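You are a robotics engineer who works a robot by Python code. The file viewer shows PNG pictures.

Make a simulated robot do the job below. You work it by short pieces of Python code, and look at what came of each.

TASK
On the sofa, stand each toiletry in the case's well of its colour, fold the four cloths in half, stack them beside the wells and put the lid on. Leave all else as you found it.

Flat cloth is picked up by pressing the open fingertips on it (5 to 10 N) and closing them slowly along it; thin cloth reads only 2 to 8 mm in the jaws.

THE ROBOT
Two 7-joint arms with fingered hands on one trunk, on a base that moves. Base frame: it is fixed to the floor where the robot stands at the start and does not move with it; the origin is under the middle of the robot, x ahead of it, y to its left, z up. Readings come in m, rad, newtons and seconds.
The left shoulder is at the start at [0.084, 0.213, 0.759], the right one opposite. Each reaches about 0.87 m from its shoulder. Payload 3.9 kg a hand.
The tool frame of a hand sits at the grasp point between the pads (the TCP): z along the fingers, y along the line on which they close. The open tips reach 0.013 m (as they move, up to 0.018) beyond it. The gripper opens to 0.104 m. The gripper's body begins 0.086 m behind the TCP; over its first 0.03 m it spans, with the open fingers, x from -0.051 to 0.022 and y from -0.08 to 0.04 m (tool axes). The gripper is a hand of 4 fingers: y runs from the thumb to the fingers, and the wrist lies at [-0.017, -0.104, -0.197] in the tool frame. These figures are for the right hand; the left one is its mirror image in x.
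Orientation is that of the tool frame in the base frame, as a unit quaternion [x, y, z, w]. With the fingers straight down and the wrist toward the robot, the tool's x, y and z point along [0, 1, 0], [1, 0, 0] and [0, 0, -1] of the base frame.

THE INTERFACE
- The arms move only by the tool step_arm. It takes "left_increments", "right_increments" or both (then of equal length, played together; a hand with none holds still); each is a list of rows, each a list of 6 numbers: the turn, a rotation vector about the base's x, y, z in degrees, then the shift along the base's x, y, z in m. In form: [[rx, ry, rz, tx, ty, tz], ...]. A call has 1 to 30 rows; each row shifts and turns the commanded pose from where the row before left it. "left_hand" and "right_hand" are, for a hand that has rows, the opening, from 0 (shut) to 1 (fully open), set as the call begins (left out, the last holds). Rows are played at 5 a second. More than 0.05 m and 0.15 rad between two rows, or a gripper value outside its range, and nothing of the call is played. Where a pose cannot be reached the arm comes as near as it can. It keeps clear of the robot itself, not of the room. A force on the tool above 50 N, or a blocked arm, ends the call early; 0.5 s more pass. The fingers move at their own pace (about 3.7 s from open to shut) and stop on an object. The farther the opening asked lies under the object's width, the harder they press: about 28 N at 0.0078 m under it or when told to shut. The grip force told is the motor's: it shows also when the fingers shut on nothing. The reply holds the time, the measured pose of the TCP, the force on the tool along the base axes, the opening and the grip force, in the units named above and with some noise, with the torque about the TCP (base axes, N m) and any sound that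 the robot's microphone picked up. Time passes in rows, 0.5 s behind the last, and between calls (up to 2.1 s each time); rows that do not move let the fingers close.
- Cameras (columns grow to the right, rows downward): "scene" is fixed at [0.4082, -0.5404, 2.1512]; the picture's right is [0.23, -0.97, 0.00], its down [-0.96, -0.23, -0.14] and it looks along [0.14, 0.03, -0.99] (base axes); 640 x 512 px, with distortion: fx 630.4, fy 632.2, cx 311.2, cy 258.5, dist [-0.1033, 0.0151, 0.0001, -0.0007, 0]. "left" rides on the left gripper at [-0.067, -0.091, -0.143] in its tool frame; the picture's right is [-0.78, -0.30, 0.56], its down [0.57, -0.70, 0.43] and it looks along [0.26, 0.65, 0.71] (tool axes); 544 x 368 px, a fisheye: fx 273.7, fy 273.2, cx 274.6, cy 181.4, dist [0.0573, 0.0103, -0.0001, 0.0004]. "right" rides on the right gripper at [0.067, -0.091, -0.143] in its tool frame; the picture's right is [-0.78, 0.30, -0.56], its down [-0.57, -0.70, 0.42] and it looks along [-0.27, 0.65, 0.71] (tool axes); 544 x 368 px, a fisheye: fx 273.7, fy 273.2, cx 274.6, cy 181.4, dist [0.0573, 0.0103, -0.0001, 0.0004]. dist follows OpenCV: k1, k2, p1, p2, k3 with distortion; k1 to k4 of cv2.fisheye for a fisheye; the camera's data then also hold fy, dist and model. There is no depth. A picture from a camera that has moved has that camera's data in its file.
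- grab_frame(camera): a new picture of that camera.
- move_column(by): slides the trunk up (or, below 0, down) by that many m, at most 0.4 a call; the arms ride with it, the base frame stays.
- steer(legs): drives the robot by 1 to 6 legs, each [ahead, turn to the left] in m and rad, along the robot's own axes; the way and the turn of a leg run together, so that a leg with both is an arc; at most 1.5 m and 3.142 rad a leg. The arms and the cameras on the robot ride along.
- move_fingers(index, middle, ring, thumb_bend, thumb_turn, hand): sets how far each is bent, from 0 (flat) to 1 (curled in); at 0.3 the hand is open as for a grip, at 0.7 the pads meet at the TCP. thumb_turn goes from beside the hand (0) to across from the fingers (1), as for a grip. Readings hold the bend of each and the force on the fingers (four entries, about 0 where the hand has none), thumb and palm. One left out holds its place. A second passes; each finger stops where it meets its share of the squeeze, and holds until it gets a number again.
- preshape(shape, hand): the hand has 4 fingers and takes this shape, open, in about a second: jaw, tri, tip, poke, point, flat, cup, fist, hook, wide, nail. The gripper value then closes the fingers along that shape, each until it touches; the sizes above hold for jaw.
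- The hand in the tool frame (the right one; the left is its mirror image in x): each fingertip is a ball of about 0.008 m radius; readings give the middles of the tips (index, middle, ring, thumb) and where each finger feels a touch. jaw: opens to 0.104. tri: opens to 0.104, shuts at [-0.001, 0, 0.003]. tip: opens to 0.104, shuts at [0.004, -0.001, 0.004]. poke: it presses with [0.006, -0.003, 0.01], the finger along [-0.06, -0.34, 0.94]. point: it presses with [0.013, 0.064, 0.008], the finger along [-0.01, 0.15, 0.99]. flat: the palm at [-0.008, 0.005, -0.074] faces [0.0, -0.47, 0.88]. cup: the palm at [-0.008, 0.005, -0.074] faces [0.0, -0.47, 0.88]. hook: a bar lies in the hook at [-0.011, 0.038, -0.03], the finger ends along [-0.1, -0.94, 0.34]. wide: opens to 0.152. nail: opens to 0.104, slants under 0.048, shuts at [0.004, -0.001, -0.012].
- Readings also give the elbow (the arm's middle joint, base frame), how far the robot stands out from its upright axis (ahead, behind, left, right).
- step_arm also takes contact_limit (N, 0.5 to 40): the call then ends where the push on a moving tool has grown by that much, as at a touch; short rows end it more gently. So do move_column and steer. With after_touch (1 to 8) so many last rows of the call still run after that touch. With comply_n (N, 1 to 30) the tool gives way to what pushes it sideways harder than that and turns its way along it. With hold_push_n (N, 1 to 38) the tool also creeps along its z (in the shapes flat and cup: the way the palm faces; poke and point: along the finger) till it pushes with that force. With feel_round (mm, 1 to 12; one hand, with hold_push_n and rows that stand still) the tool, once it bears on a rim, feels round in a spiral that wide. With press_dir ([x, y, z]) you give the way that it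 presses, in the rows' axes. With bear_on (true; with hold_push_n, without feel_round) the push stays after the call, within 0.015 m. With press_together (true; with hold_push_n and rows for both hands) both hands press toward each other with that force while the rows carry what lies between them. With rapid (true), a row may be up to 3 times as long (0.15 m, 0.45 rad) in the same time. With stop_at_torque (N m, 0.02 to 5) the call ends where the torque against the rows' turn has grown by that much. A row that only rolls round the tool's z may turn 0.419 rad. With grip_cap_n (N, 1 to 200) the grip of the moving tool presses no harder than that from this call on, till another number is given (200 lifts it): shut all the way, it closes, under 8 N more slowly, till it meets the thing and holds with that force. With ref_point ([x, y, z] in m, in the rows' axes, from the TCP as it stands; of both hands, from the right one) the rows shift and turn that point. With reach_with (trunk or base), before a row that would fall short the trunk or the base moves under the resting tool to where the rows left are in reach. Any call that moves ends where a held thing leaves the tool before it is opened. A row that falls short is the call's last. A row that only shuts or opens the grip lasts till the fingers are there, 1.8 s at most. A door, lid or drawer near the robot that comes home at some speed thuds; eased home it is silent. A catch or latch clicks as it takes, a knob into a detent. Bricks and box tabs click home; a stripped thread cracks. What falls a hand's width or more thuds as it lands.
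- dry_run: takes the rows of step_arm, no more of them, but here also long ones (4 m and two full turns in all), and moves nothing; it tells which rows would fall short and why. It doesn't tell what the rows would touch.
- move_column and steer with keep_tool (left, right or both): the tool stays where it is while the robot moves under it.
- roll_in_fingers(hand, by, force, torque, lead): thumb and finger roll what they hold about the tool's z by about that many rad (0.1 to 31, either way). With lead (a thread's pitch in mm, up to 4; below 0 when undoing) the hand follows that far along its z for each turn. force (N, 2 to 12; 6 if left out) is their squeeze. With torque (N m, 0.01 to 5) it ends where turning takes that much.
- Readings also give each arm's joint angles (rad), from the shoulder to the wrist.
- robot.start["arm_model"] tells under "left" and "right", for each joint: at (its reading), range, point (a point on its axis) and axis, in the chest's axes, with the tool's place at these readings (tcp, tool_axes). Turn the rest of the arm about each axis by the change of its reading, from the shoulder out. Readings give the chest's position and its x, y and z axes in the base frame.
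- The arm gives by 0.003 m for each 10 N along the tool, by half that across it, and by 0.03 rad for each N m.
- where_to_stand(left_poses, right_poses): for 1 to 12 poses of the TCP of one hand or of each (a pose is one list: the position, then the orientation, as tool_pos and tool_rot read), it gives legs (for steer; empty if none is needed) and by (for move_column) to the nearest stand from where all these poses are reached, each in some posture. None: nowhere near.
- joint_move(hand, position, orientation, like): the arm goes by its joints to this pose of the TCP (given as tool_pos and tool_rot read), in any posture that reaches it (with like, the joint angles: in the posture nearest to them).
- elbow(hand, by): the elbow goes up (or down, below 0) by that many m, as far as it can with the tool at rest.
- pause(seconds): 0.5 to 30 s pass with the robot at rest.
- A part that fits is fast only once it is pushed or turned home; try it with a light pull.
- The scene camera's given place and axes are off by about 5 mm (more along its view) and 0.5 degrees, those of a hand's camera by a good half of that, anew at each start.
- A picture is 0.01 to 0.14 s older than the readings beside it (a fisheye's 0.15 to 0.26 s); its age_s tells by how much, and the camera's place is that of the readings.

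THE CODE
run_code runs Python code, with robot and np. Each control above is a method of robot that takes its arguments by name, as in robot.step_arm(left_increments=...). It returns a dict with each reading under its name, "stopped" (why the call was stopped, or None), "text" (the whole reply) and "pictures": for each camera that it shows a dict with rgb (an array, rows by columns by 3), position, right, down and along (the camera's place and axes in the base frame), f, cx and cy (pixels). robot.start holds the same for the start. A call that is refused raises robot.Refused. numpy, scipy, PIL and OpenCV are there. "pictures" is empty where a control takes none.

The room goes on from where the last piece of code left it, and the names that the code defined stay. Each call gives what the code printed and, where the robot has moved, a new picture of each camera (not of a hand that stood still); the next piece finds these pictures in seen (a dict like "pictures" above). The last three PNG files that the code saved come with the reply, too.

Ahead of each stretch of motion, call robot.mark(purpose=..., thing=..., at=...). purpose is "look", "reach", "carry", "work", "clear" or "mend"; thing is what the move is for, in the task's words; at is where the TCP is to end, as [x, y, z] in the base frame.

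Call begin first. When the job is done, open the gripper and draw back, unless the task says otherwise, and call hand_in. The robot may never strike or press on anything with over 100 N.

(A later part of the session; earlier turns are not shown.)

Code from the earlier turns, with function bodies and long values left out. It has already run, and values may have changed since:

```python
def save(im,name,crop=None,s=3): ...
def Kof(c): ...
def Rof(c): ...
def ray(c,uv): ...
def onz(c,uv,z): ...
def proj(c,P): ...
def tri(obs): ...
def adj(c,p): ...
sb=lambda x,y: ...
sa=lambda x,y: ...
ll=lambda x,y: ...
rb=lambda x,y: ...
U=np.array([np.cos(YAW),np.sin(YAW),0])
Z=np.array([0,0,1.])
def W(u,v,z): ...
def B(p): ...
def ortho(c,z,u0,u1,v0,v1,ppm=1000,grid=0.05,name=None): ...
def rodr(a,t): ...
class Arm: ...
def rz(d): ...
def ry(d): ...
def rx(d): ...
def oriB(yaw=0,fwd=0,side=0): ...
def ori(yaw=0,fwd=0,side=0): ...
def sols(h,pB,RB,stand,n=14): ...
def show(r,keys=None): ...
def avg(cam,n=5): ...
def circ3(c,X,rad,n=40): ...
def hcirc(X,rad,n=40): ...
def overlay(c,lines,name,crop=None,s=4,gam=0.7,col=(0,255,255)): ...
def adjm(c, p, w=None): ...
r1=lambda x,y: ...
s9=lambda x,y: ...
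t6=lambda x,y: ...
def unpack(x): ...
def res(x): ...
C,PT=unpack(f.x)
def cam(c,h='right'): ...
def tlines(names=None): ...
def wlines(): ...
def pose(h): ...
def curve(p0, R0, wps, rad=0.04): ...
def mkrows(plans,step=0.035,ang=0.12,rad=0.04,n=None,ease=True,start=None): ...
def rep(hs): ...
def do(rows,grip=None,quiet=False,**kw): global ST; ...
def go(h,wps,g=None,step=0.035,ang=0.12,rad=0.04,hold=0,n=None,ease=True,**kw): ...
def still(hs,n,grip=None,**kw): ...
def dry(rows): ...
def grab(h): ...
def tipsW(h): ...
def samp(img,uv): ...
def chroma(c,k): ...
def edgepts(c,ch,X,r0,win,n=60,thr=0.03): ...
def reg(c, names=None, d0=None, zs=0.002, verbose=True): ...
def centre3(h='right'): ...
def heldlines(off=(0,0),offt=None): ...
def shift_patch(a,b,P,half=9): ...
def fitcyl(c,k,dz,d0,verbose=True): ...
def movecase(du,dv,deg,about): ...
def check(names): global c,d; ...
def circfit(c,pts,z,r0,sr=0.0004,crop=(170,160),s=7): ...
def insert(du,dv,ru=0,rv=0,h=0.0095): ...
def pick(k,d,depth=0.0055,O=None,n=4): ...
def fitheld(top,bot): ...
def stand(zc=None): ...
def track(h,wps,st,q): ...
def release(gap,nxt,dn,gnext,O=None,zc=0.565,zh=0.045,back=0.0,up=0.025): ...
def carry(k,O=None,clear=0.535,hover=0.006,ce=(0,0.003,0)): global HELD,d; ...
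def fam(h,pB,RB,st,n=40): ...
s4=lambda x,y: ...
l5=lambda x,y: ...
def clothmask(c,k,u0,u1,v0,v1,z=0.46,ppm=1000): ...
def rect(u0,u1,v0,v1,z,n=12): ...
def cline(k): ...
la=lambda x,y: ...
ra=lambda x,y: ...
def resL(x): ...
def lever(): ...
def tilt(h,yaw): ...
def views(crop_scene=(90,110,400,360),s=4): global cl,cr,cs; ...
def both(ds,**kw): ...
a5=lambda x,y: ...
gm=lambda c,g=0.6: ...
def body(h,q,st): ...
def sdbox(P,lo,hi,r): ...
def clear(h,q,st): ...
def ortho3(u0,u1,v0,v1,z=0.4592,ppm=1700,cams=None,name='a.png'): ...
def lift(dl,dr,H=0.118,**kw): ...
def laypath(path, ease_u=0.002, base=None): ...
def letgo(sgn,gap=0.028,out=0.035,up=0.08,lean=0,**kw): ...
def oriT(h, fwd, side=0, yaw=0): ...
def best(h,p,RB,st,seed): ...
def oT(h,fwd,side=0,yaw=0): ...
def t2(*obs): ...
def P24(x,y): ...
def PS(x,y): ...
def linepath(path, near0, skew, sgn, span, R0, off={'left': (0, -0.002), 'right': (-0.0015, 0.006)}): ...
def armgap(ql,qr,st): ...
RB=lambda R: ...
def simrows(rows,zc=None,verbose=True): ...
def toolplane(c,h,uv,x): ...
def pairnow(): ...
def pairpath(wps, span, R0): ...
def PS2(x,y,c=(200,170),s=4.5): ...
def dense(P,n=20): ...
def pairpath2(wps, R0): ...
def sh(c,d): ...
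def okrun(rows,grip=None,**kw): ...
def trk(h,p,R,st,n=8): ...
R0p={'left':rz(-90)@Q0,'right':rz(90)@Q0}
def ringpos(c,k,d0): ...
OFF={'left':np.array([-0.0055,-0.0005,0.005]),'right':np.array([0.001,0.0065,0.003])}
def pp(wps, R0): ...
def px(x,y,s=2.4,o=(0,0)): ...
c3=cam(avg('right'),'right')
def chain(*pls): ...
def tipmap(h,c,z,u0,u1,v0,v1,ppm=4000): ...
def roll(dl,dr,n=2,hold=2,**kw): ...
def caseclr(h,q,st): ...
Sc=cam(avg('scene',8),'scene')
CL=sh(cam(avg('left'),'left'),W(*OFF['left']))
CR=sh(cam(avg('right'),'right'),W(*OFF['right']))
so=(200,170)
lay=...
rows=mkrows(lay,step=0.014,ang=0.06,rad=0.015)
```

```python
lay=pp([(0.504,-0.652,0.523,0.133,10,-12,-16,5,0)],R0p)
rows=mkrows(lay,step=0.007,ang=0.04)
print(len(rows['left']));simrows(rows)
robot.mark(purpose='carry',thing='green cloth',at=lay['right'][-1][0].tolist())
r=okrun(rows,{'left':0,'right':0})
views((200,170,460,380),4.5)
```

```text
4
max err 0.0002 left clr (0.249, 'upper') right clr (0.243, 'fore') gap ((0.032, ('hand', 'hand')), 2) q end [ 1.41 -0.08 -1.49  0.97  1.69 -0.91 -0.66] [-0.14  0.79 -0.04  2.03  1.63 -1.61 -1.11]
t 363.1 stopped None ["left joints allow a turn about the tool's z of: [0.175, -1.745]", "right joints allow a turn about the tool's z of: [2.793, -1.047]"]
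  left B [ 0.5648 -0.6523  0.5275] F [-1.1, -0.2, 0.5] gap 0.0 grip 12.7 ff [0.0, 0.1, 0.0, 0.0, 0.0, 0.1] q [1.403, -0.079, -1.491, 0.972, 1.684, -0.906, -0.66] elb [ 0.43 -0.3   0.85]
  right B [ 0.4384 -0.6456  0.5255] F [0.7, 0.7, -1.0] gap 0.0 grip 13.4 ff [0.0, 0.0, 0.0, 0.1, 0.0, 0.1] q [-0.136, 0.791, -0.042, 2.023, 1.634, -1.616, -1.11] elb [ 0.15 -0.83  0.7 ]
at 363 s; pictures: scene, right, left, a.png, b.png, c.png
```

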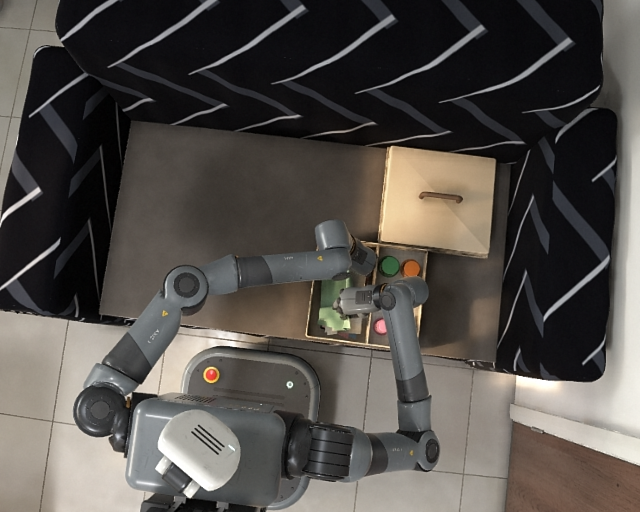

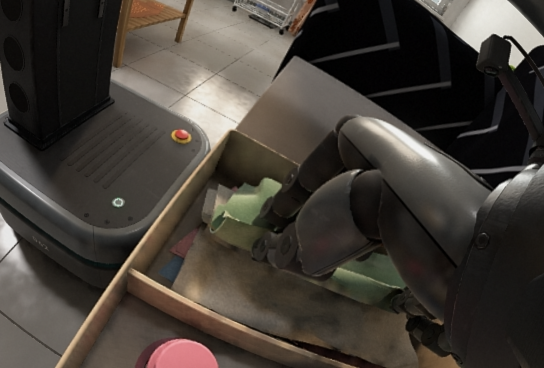

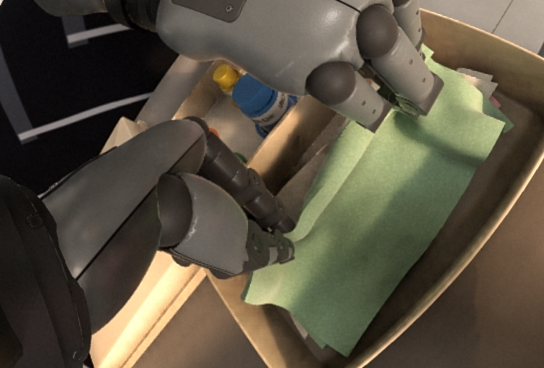

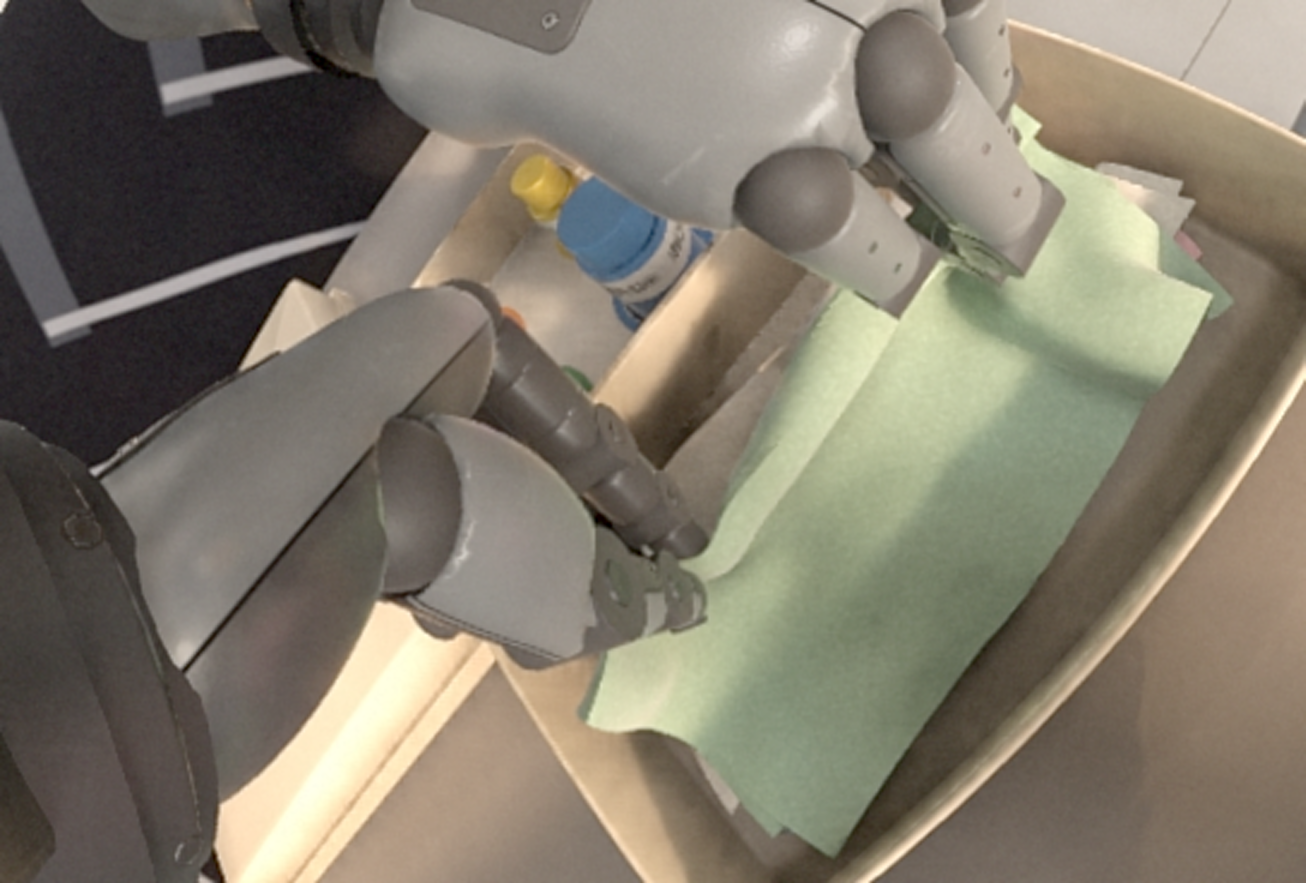

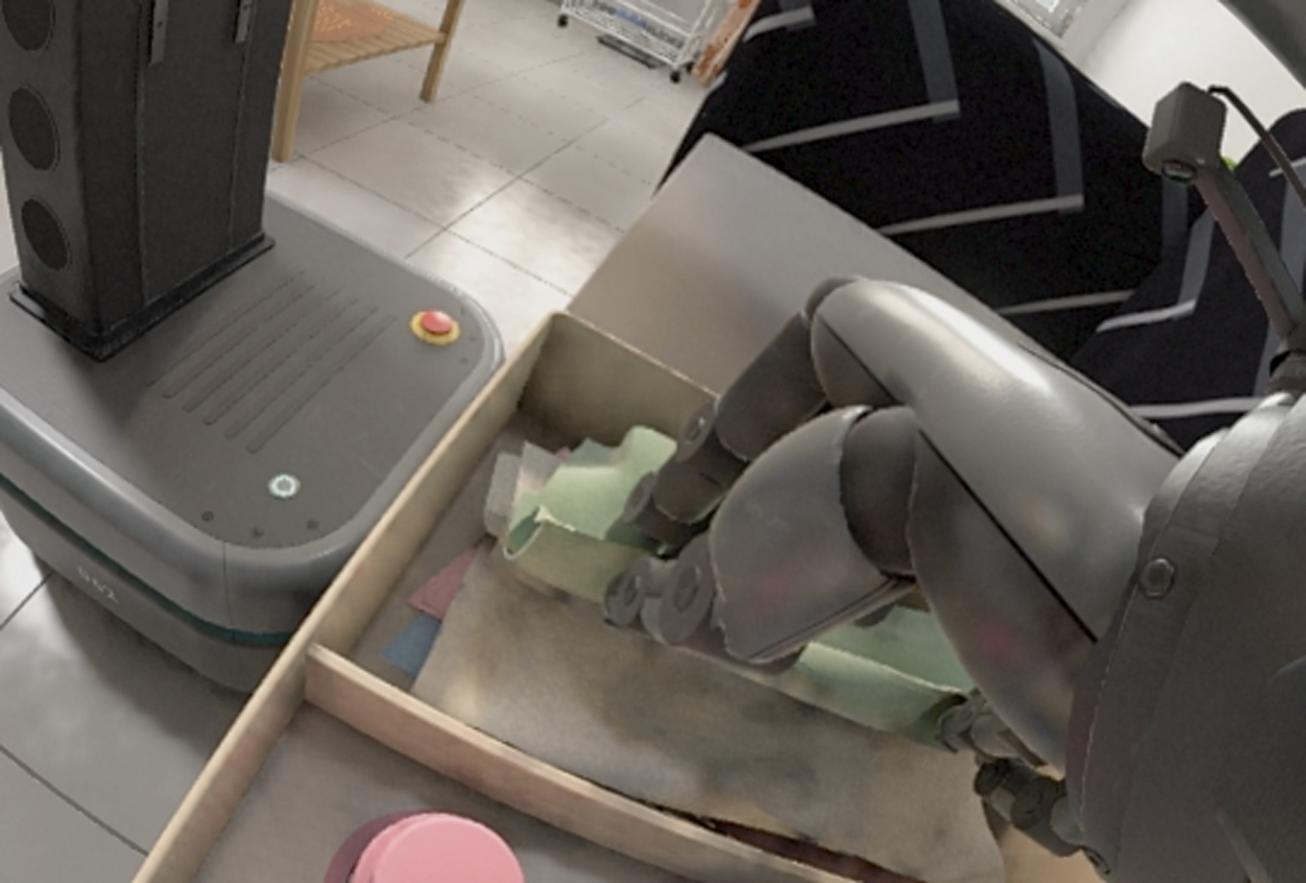

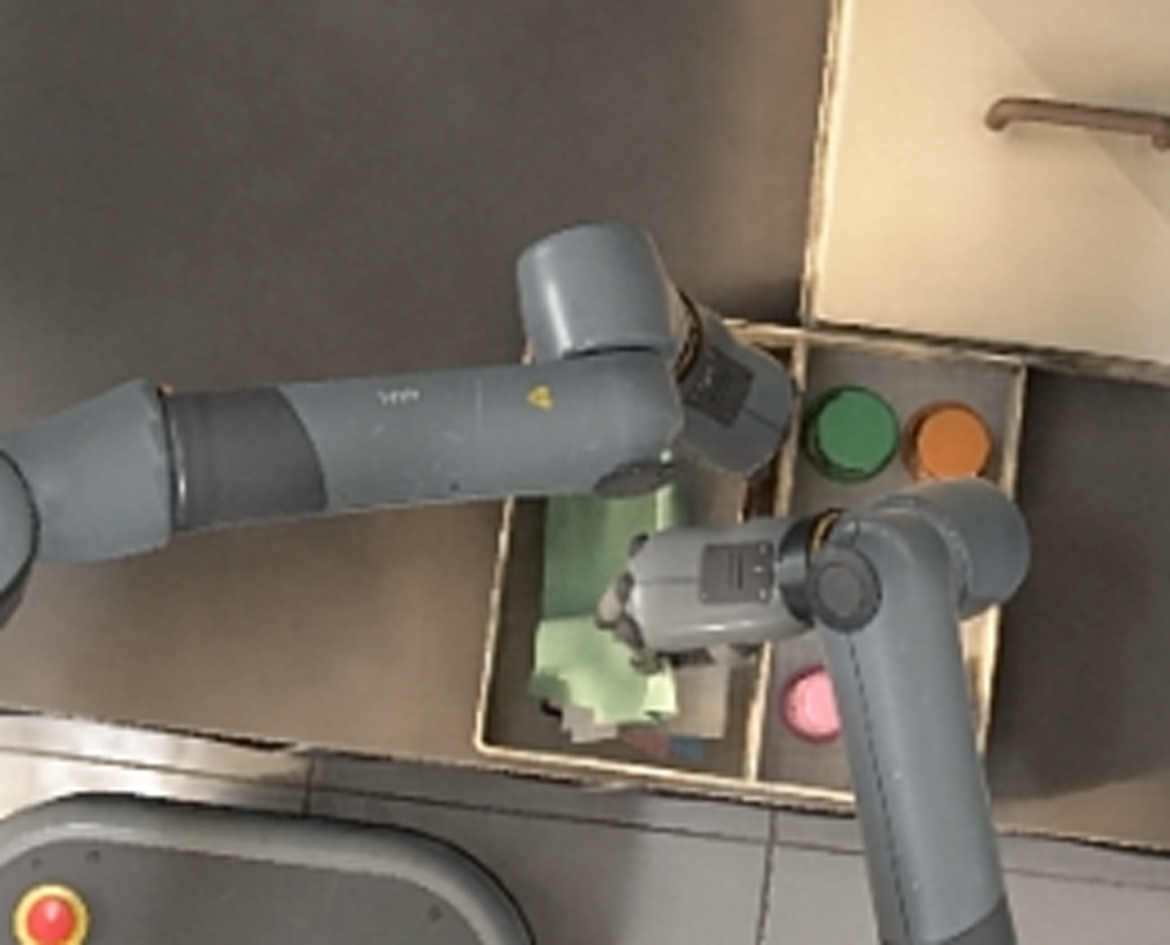

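```python
robot.mark(purpose='clear',thing='green cloth',at=W(0.438,-0.657,0.53).tolist())
g=0.019/0.104
rw=[[*(U*a),*W(0,dv,dz)] for a,dv,dz in((0,0,0),(-0.8,-0.0025,0.0005),(-0.8,-0.003,0.001),(-0.8,-0.003,0.001),(-0.6,-0.002,0.001))]
r=okrun({'left':rw,'right':rw},{'left':g,'right':g})
views((200,170,460,380),4.5)
```

```text
t 365.1 stopped None ["left joints allow a turn about the tool's z of: [0.175, -0.349]", "right joints allow a turn about the tool's z of: [2.967, -1.047]"]
  left B [ 0.5652 -0.6628  0.5312] F [-0.3, -0.2, 0.6] gap 0.0194 grip 0.0 ff [0.1, 0.0, 0.0, 0.0, 0.0, 0.1] q [1.395, -0.079, -1.473, 0.977, 1.677, -0.874, -0.668] elb [ 0.43 -0.3   0.85]
  right B [ 0.4388 -0.6565  0.5294] F [-0.3, 0.2, -1.0] gap 0.0173 grip 0.1 ff [0.0, 0.0, 0.0, 0.0, 0.0, 0.0] q [-0.14, 0.819, -0.037, 2.046, 1.609, -1.621, -1.087] elb [ 0.15 -0.84  0.71]
at 365 s; pictures: scene, right, left, a.png, b.png, c.png
```

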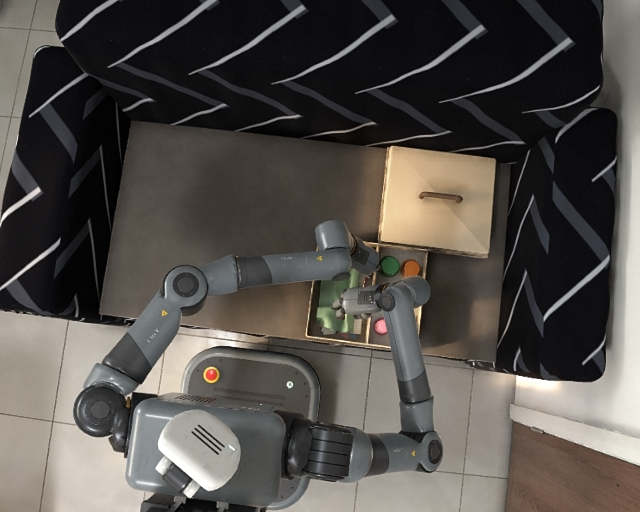

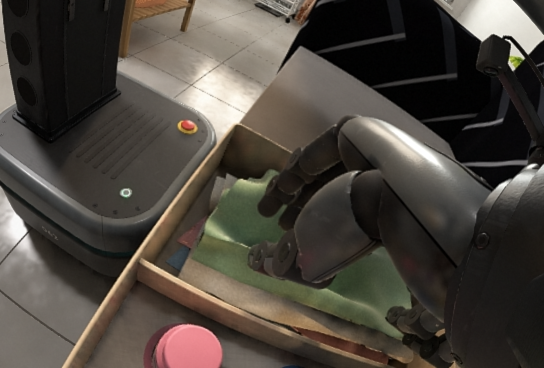

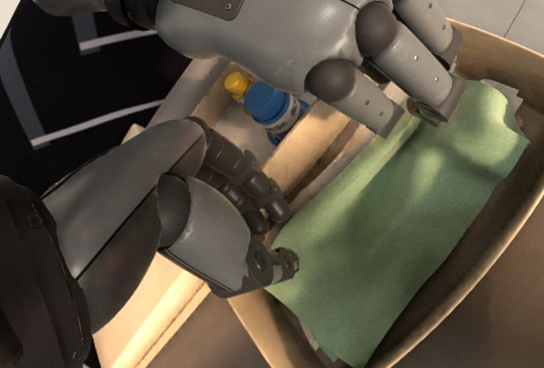

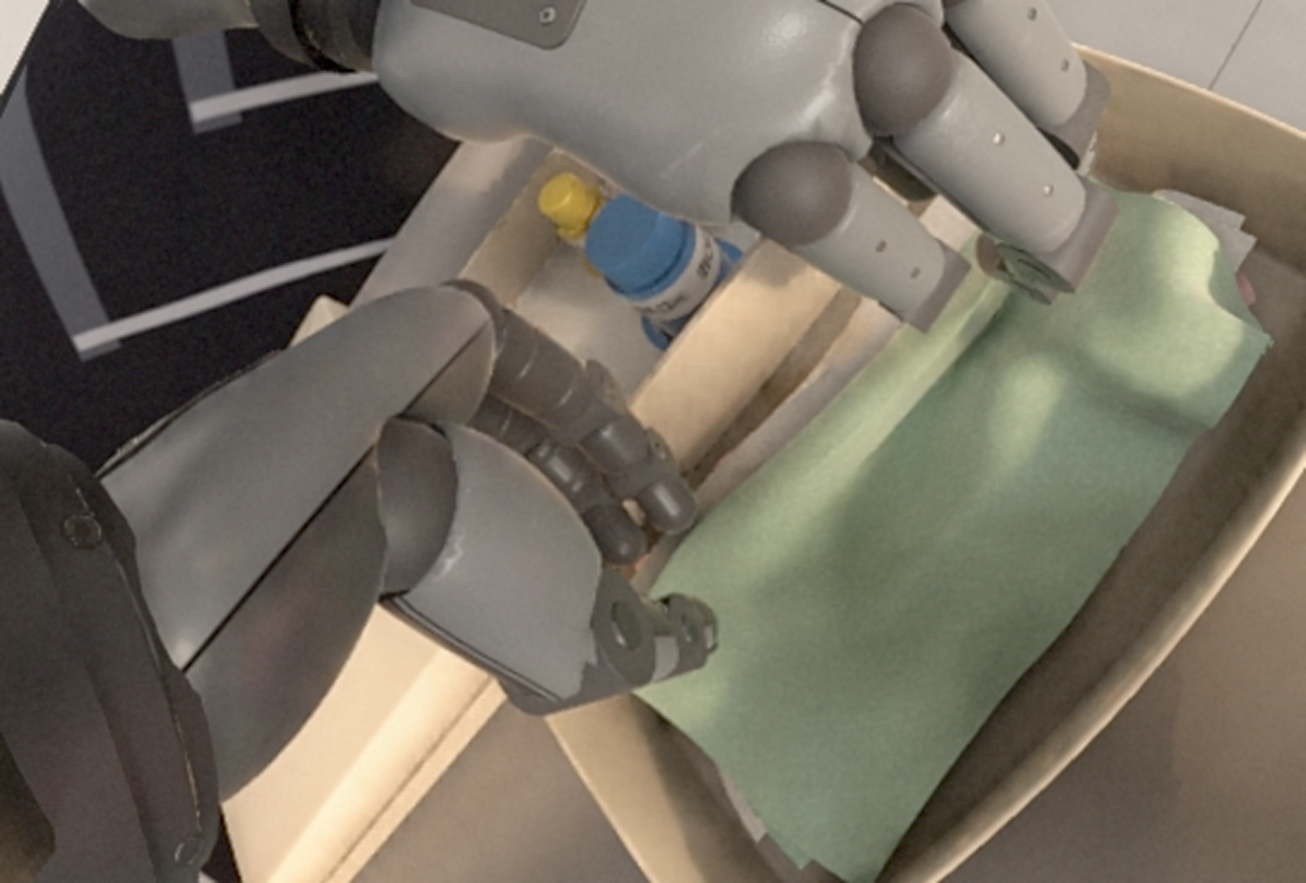

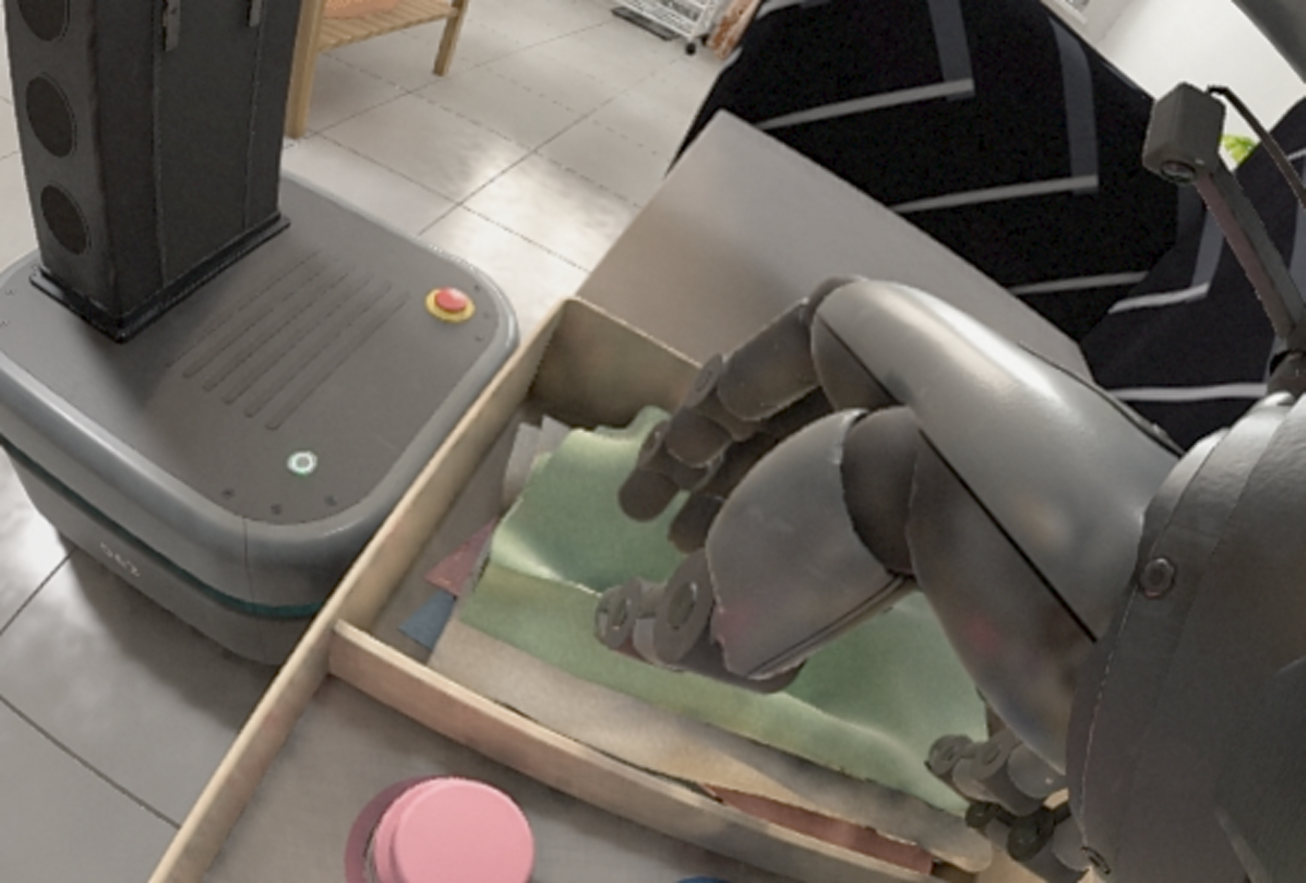

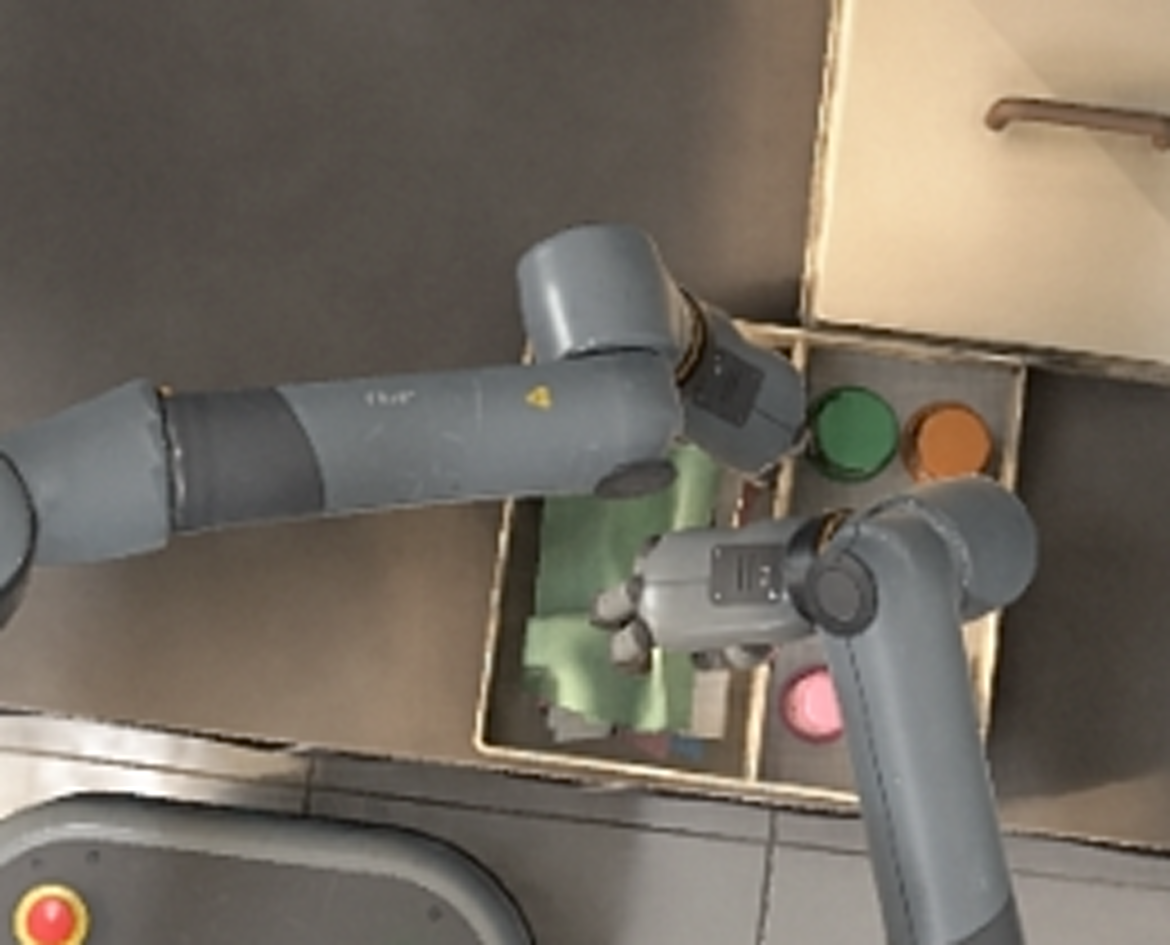

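```python
Sc=cam(avg('scene',12),'scene')
overlay(Sc,[],'a.png',(370,135,510,270),8,0.9)
overlay(c3,[],'b.png',(350,40,520,200),7,0.8)
for zc in(0.91,0.86,0.82):
    st=stand(zc);o=[]
    for p in((0.778,-0.862,0.535),(0.778,-0.862,0.61),(0.64,-0.78,0.63),(0.506,-0.70,0.62),(0.506,-0.70,0.585)):
        q,e,el=trk('right',p,oriB(0,0,0),st,12);o.append((round(float(np.ravel(e)[0]),4),round(float(q[3]),2),round(float(q[5]),2),el.round(2).tolist()))
    print(zc,o)
print([ (j['range']) for j in robot.start['arm_model']['right']['joints']] if 'joints' in robot.start['arm_model']['right'] else robot.start['arm_model']['right'].keys())
```

```text
0.91 [(0.0002, 1.06, -0.97, [0.34, -0.78, 0.74]), (0.0001, 1.21, -1.12, [0.33, -0.81, 0.76]), (0.0, 2.0, -1.32, [0.21, -0.83, 0.71]), (0.0001, 2.5, -1.4, [0.09, -0.8, 0.69]), (0.0, 2.44, -1.32, [0.07, -0.78, 0.67])]
0.86 [(0.0001, 1.17, -1.07, [0.33, -0.8, 0.7]), (0.0001, 1.28, -1.2, [0.34, -0.82, 0.73]), (0.0, 2.05, -1.38, [0.22, -0.85, 0.69]), (0.0, 2.5, -1.85, [0.19, -0.59, 0.57]), (0.0, 2.5, -1.62, [0.12, -0.7, 0.58])]
0.82 [(0.0001, 1.24, -1.13, [0.33, -0.81, 0.68]), (0.0001, 1.31, -1.25, [0.34, -0.83, 0.71]), (0.0, 2.08, -1.42, [0.22, -0.87, 0.68]), (0.0204, 2.5, -0.86, [0.13, -0.91, 0.89]), (0.0, 2.5, -1.87, [0.2, -0.58, 0.54])]
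dict_keys(['at', 'range', 'point', 'axis', 'slides', 'tcp', 'tool_axes'])
at 365 s; pictures: a.png, b.png
```

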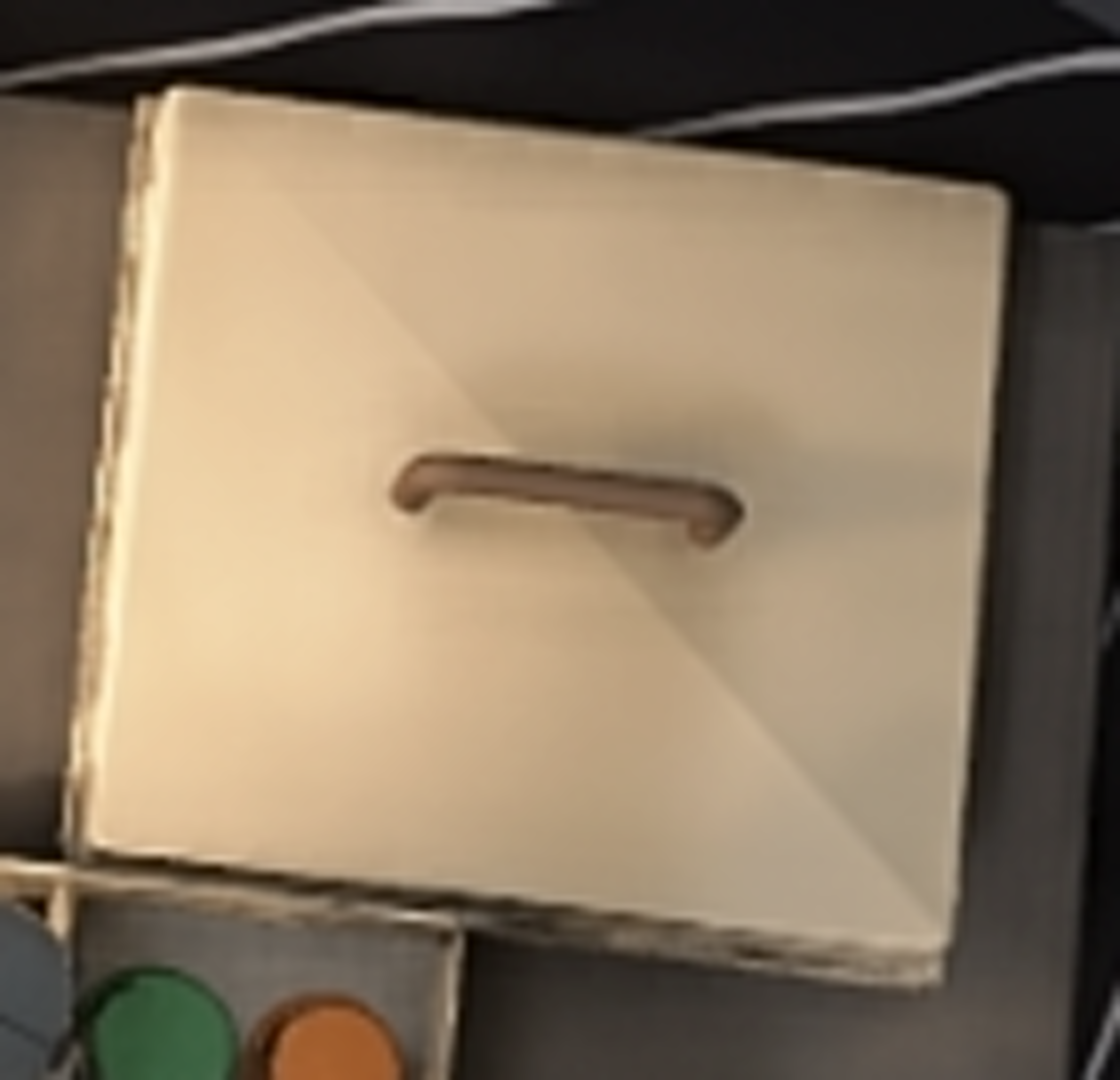

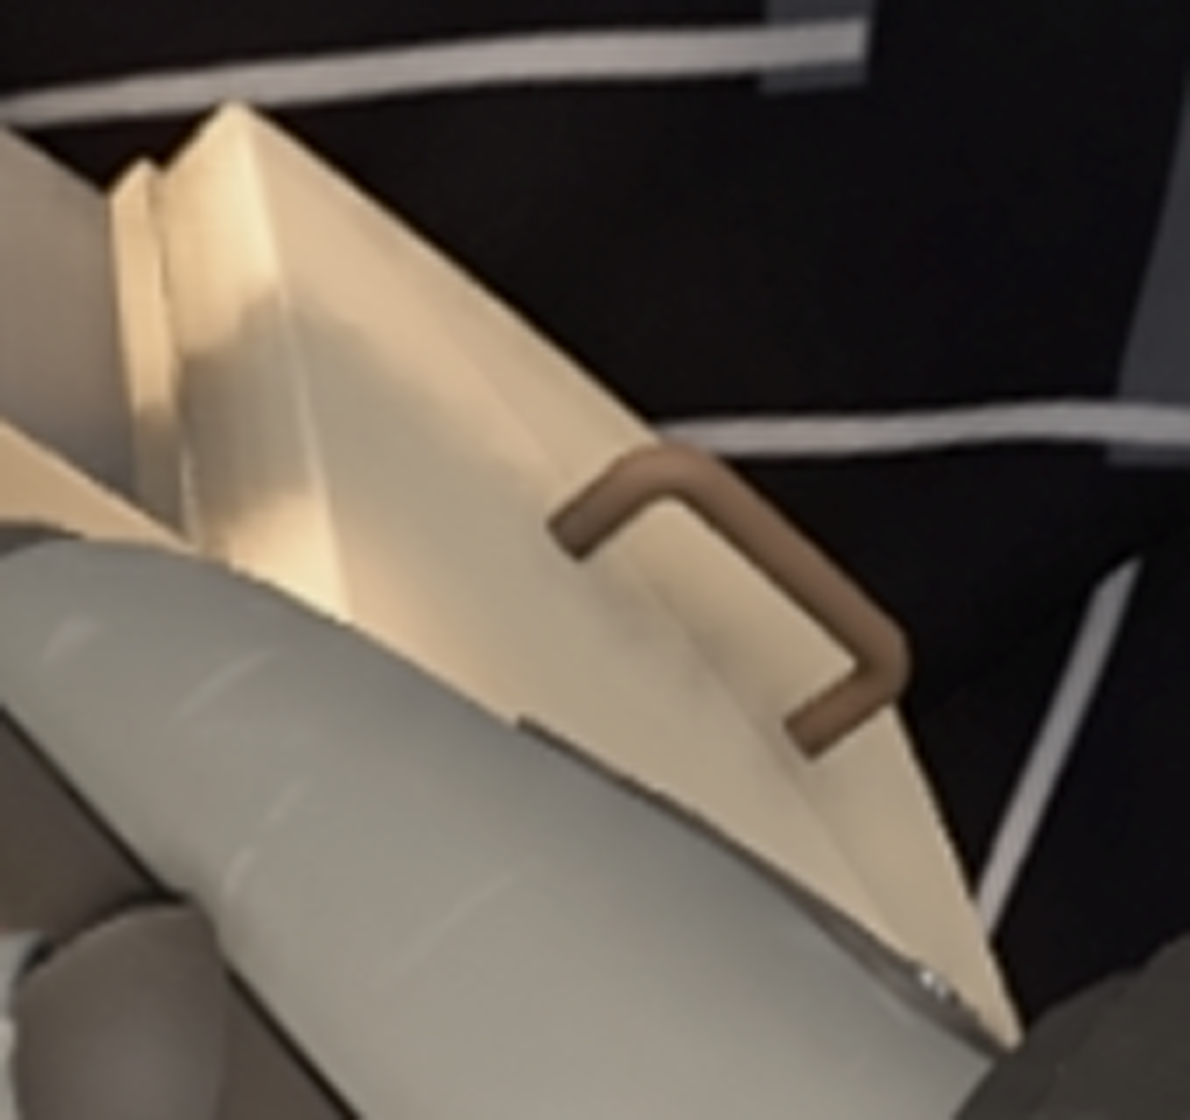

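```python
CL=sh(cam(avg('left'),'left'),W(*OFF['left']));CR=sh(cam(avg('right'),'right'),W(*OFF['right']))
ortho3(0.36,0.66,-0.73,-0.54,z=0.492,ppm=2600,cams=(Sc,CL,CR),name='c.png')
overlay(CL,[],'a.png',(230,50,544,368),4,0.7);overlay(CR,[],'b.png',(160,120,420,368),5,0.6)
```

```text
at 365 s; pictures: c.png, a.png, b.png
```

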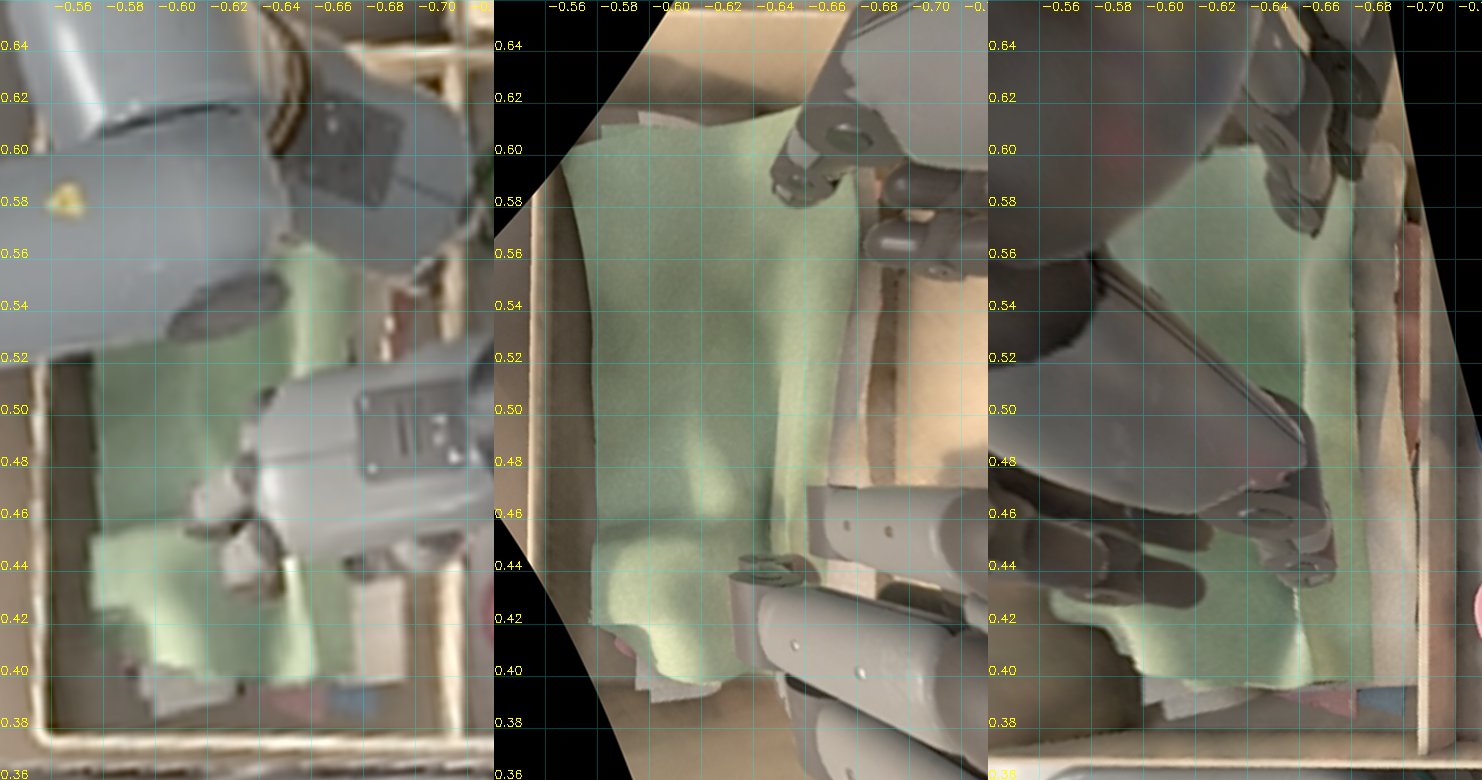

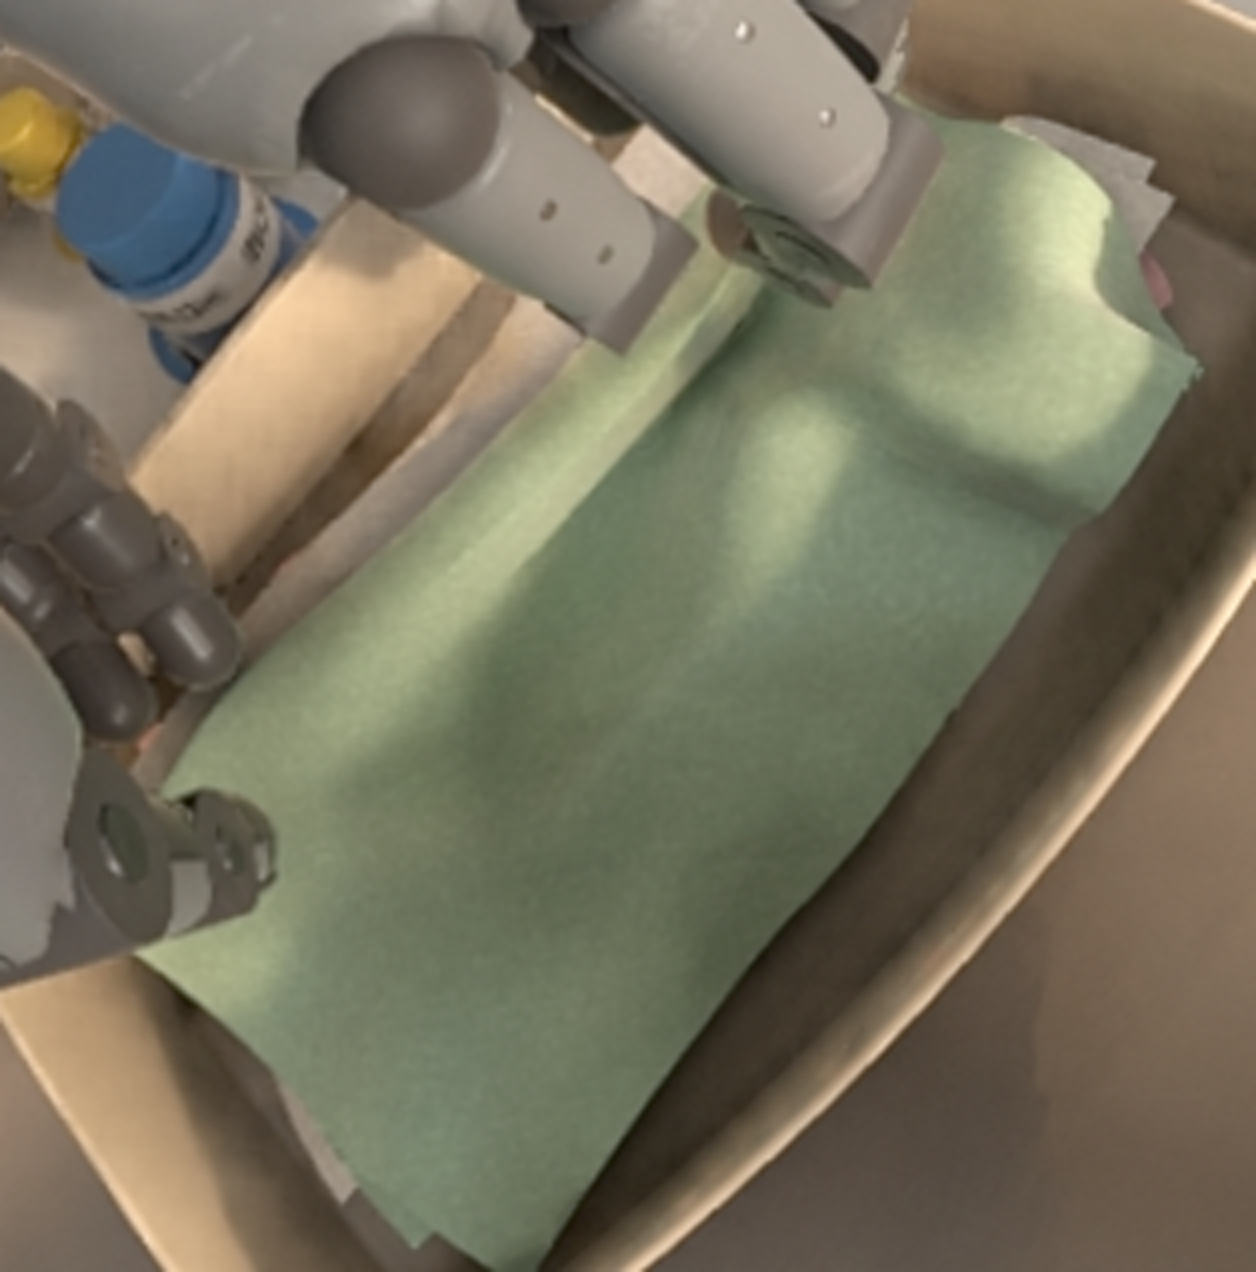

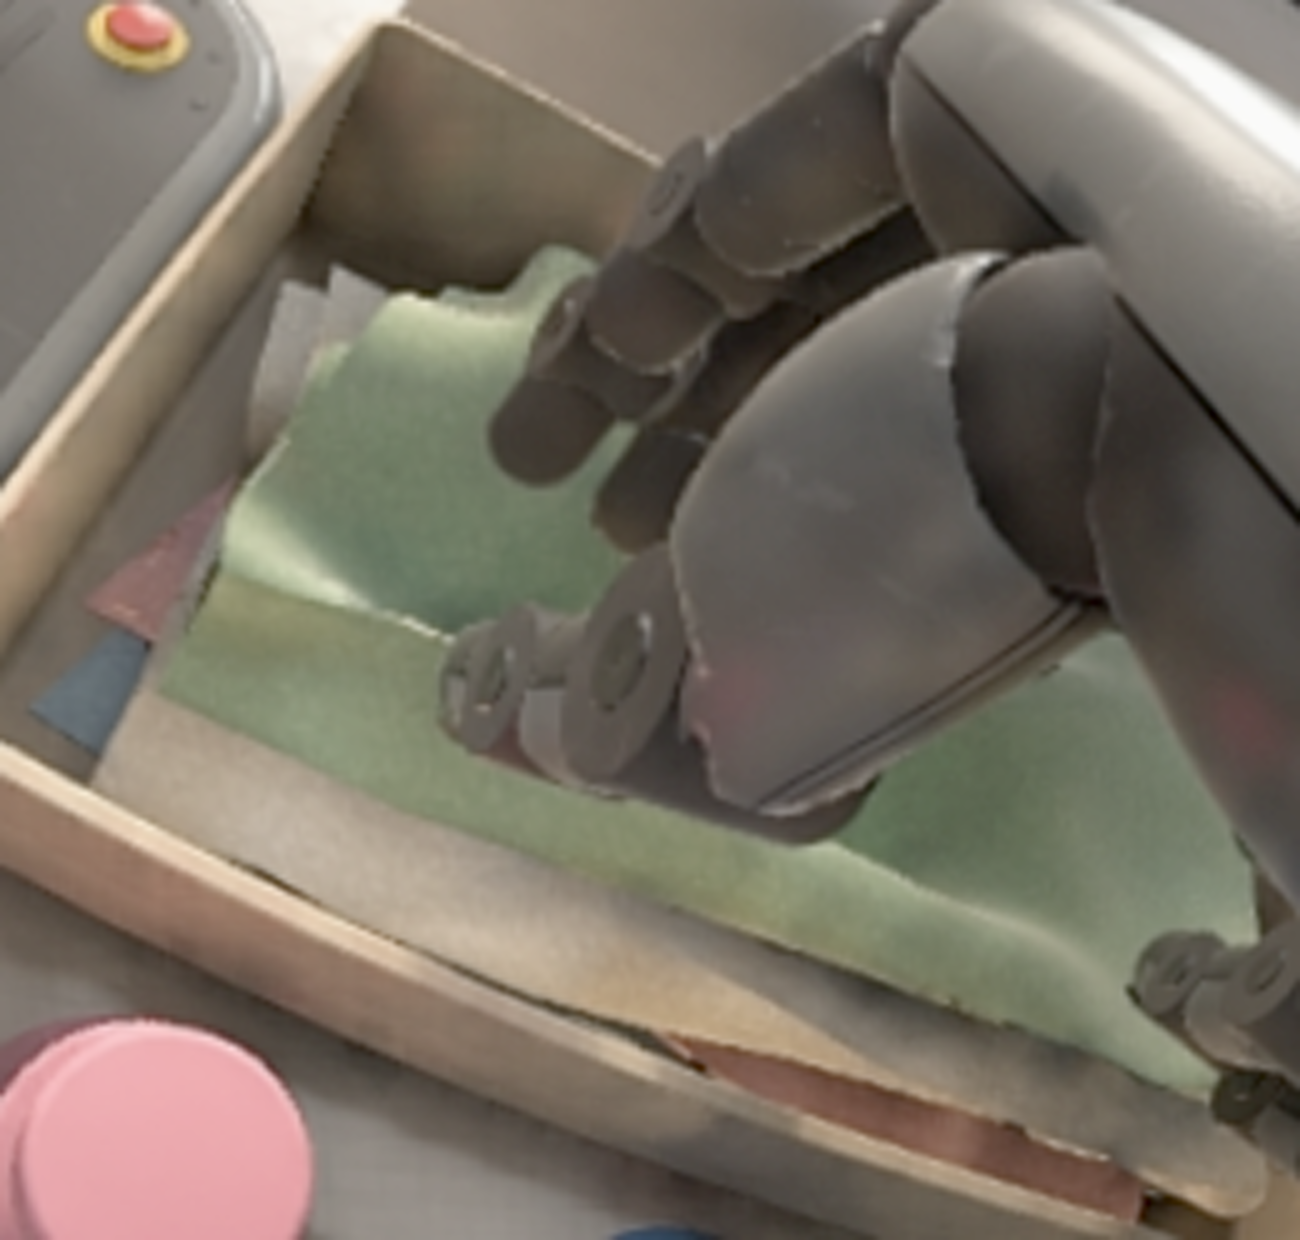

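```python
s1=lambda x,y:px(x,y,8,(370,135));s2=lambda x,y:px(x,y,7,(350,40))
c3m=sh(c3,W(-0.002,0.003,0))
for n,a,b in(('footL',s1(410,497),s2(567,540)),('footR',s1(708,530),s2(800,737)),('elbL',s1(430,470),s2(660,468)),('elbR',s1(727,503),s2(888,662)),('lidFL',s1(170,86),s2(235,98)),('lidFR',s1(1008,186),s2(1022,1045))):
    print(n,t2((Sc,a),(c3m,b)))
for n,a in(('FL',s1(170,86)),('FR',s1(1008,186)),('NR',s1(950,950)),('NL',s1(90,845))): print(n,B(onz(Sc,np.array([a]),0.505)).round(4))
for ft in(0,-6,-10):
    o=[]
    for p in((0.778,-0.862,0.533),(0.778,-0.862,0.63),(0.506,-0.70,0.635),(0.506,-0.70,0.583)):
        q,e,el=trk('right',p,oriB(0,ft,0),stand(),12);o.append((round(float(np.ravel(e)[0]),4),round(float(q[3]),2),round(float(q[5]),2)))
    print(ft,o)
print(robot.start['arm_model']['right']['range'])
```

```text
footL (array([ 0.779 , -0.8126,  0.5063]), [0.0021, 0.0021])
footR (array([ 0.7811, -0.913 ,  0.5068]), [0.0025, 0.0025])
elbL (array([ 0.781 , -0.8146,  0.5353]), [0.0016, 0.0016])
elbR (array([ 0.7829, -0.9118,  0.5384]), [0.0029, 0.0029])
lidFL (array([ 0.9106, -0.7178,  0.5041]), [0.002, 0.002])
lidFR (array([ 0.8534, -1.0502,  0.4902]), [0.0745, 0.0745])
FL [ 0.9096 -0.7196  0.505 ]
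FR [ 0.9124 -1.007   0.505 ]
NR [ 0.6488 -1.0086  0.505 ]
NL [ 0.6476 -0.7209  0.505 ]
0 [(0.0002, 1.06, -0.97), (0.0001, 1.24, -1.16), (0.0002, 2.5, -1.6), (0.0, 2.43, -1.32)]
-6 [(0.0, 0.93, -1.04), (0.0002, 1.13, -1.23), (0.0001, 2.49, -1.52), (0.0, 2.4, -1.42)]
-10 [(0.0001, 0.82, -1.08), (0.0003, 1.03, -1.28), (0.0001, 2.46, -1.58), (0.0, 2.38, -1.49)]
[[-1.15192, 2.96706], [-0.40143, 2.56563], [-2.56563, 2.56563], [0.03491, 2.51327], [-2.86234, 2.86234], [-2.00713, 2.00713], [-3.00197, 3.00197]]
at 365 s; pictures: none, as the robot has not moved
```

```python
for zc in(0.95,0.97,0.99):
    o=[]
    for p in((0.78,-0.863,0.533),(0.78,-0.863,0.63),(0.506,-0.70,0.635),(0.506,-0.70,0.583)):
        q,e,el=trk('right',p,oriB(0,0,0),stand(zc),12);o.append((round(float(np.ravel(e)[0]),4),round(float(q[3]),2),round(float(q[5]),2),el.round(2).tolist()))
    q,e,el=trk('left',(0.56,-0.33,0.51),oriB(-90,0,-20),stand(zc),12)
    print(zc,o,'left',np.round(e,4),q.round(2),clear('left',q,stand(zc)))
# what the left camera would see from a parking pose
def fakecam(h,p,R,ref):
    p0,R0=pose(h);T=R@R0.T;c=dict(ref)
    c['position']=p+T@(np.array(ref['position'])-p0)
    for k in('right','down','along'): c[k]=T@np.array(ref[k])
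    return c
cL=cam(avg('left',2),'left')
for p,yaw,ln in(((0.56,-0.33,0.51),-90,-20),((0.58,-0.36,0.51),-90,-20),((0.60,-0.36,0.51),-90,-25),((0.62,-0.38,0.51),-90,-20),((0.58,-0.36,0.51),-75,-20)):
    f=fakecam('left',W(*p),ori(yaw,0,ln),cL)
    print(p,yaw,ln,B(f['position']).round(3),[proj(f,np.array([x])).ravel().round(0).tolist() for x in(PT['caseNL'],PT['caseFL'],PT['caseNL']+Z*0.05,PT['caseFL']+Z*0.05)])
```

```text
0.95 [(0.0003, 0.91, -0.87, [0.35, -0.77, 0.78]), (0.0001, 1.16, -1.08, [0.34, -0.8, 0.79]), (0.0, 2.45, -1.36, [0.08, -0.78, 0.71]), (0.0, 2.34, -1.24, [0.06, -0.74, 0.7])] left 0.0001 [ 0.71  0.96 -1.14  1.67  2.16 -0.7  -1.39] (0.029, 'fore')
0.97 [(0.0, 0.82, -0.82, [0.35, -0.76, 0.8]), (0.0001, 1.13, -1.05, [0.34, -0.79, 0.81]), (0.0, 2.41, -1.32, [0.07, -0.76, 0.73]), (0.0, 2.29, -1.19, [0.06, -0.73, 0.71])] left 0.0001 [ 0.69  0.92 -1.14  1.6   2.16 -0.71 -1.43] (0.039, 'fore')
0.99 [(0.0001, 0.72, -0.76, [0.36, -0.75, 0.82]), (0.0001, 1.08, -1.01, [0.34, -0.79, 0.82]), (0.0, 2.37, -1.27, [0.07, -0.74, 0.74]), (0.0, 2.24, -1.14, [0.06, -0.71, 0.73])] left 0.0001 [ 0.66  0.87 -1.13  1.54  2.16 -0.72 -1.48] (0.049, 'fore')
(0.56, -0.33, 0.51) -90 -20 [ 0.494 -0.199  0.611] [[366.0, 33.0], [214.0, 150.0], [345.0, 1.0], [190.0, 126.0]]
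(0.58, -0.36, 0.51) -90 -20 [ 0.514 -0.229  0.611] [[388.0, 25.0], [223.0, 151.0], [367.0, -10.0], [196.0, 124.0]]
(0.6, -0.36, 0.51) -90 -25 [ 0.534 -0.22   0.599] [[407.0, 29.0], [243.0, 151.0], [385.0, -6.0], [217.0, 123.0]]
(0.62, -0.38, 0.51) -90 -20 [ 0.554 -0.249  0.611] [[421.0, 8.0], [245.0, 138.0], [400.0, -30.0], [217.0, 108.0]]
(0.58, -0.36, 0.51) -75 -20 [ 0.493 -0.248  0.618] [[448.0, 24.0], [251.0, 123.0], [432.0, -20.0], [227.0, 92.0]]
at 365 s; pictures: none, as the robot has not moved
```

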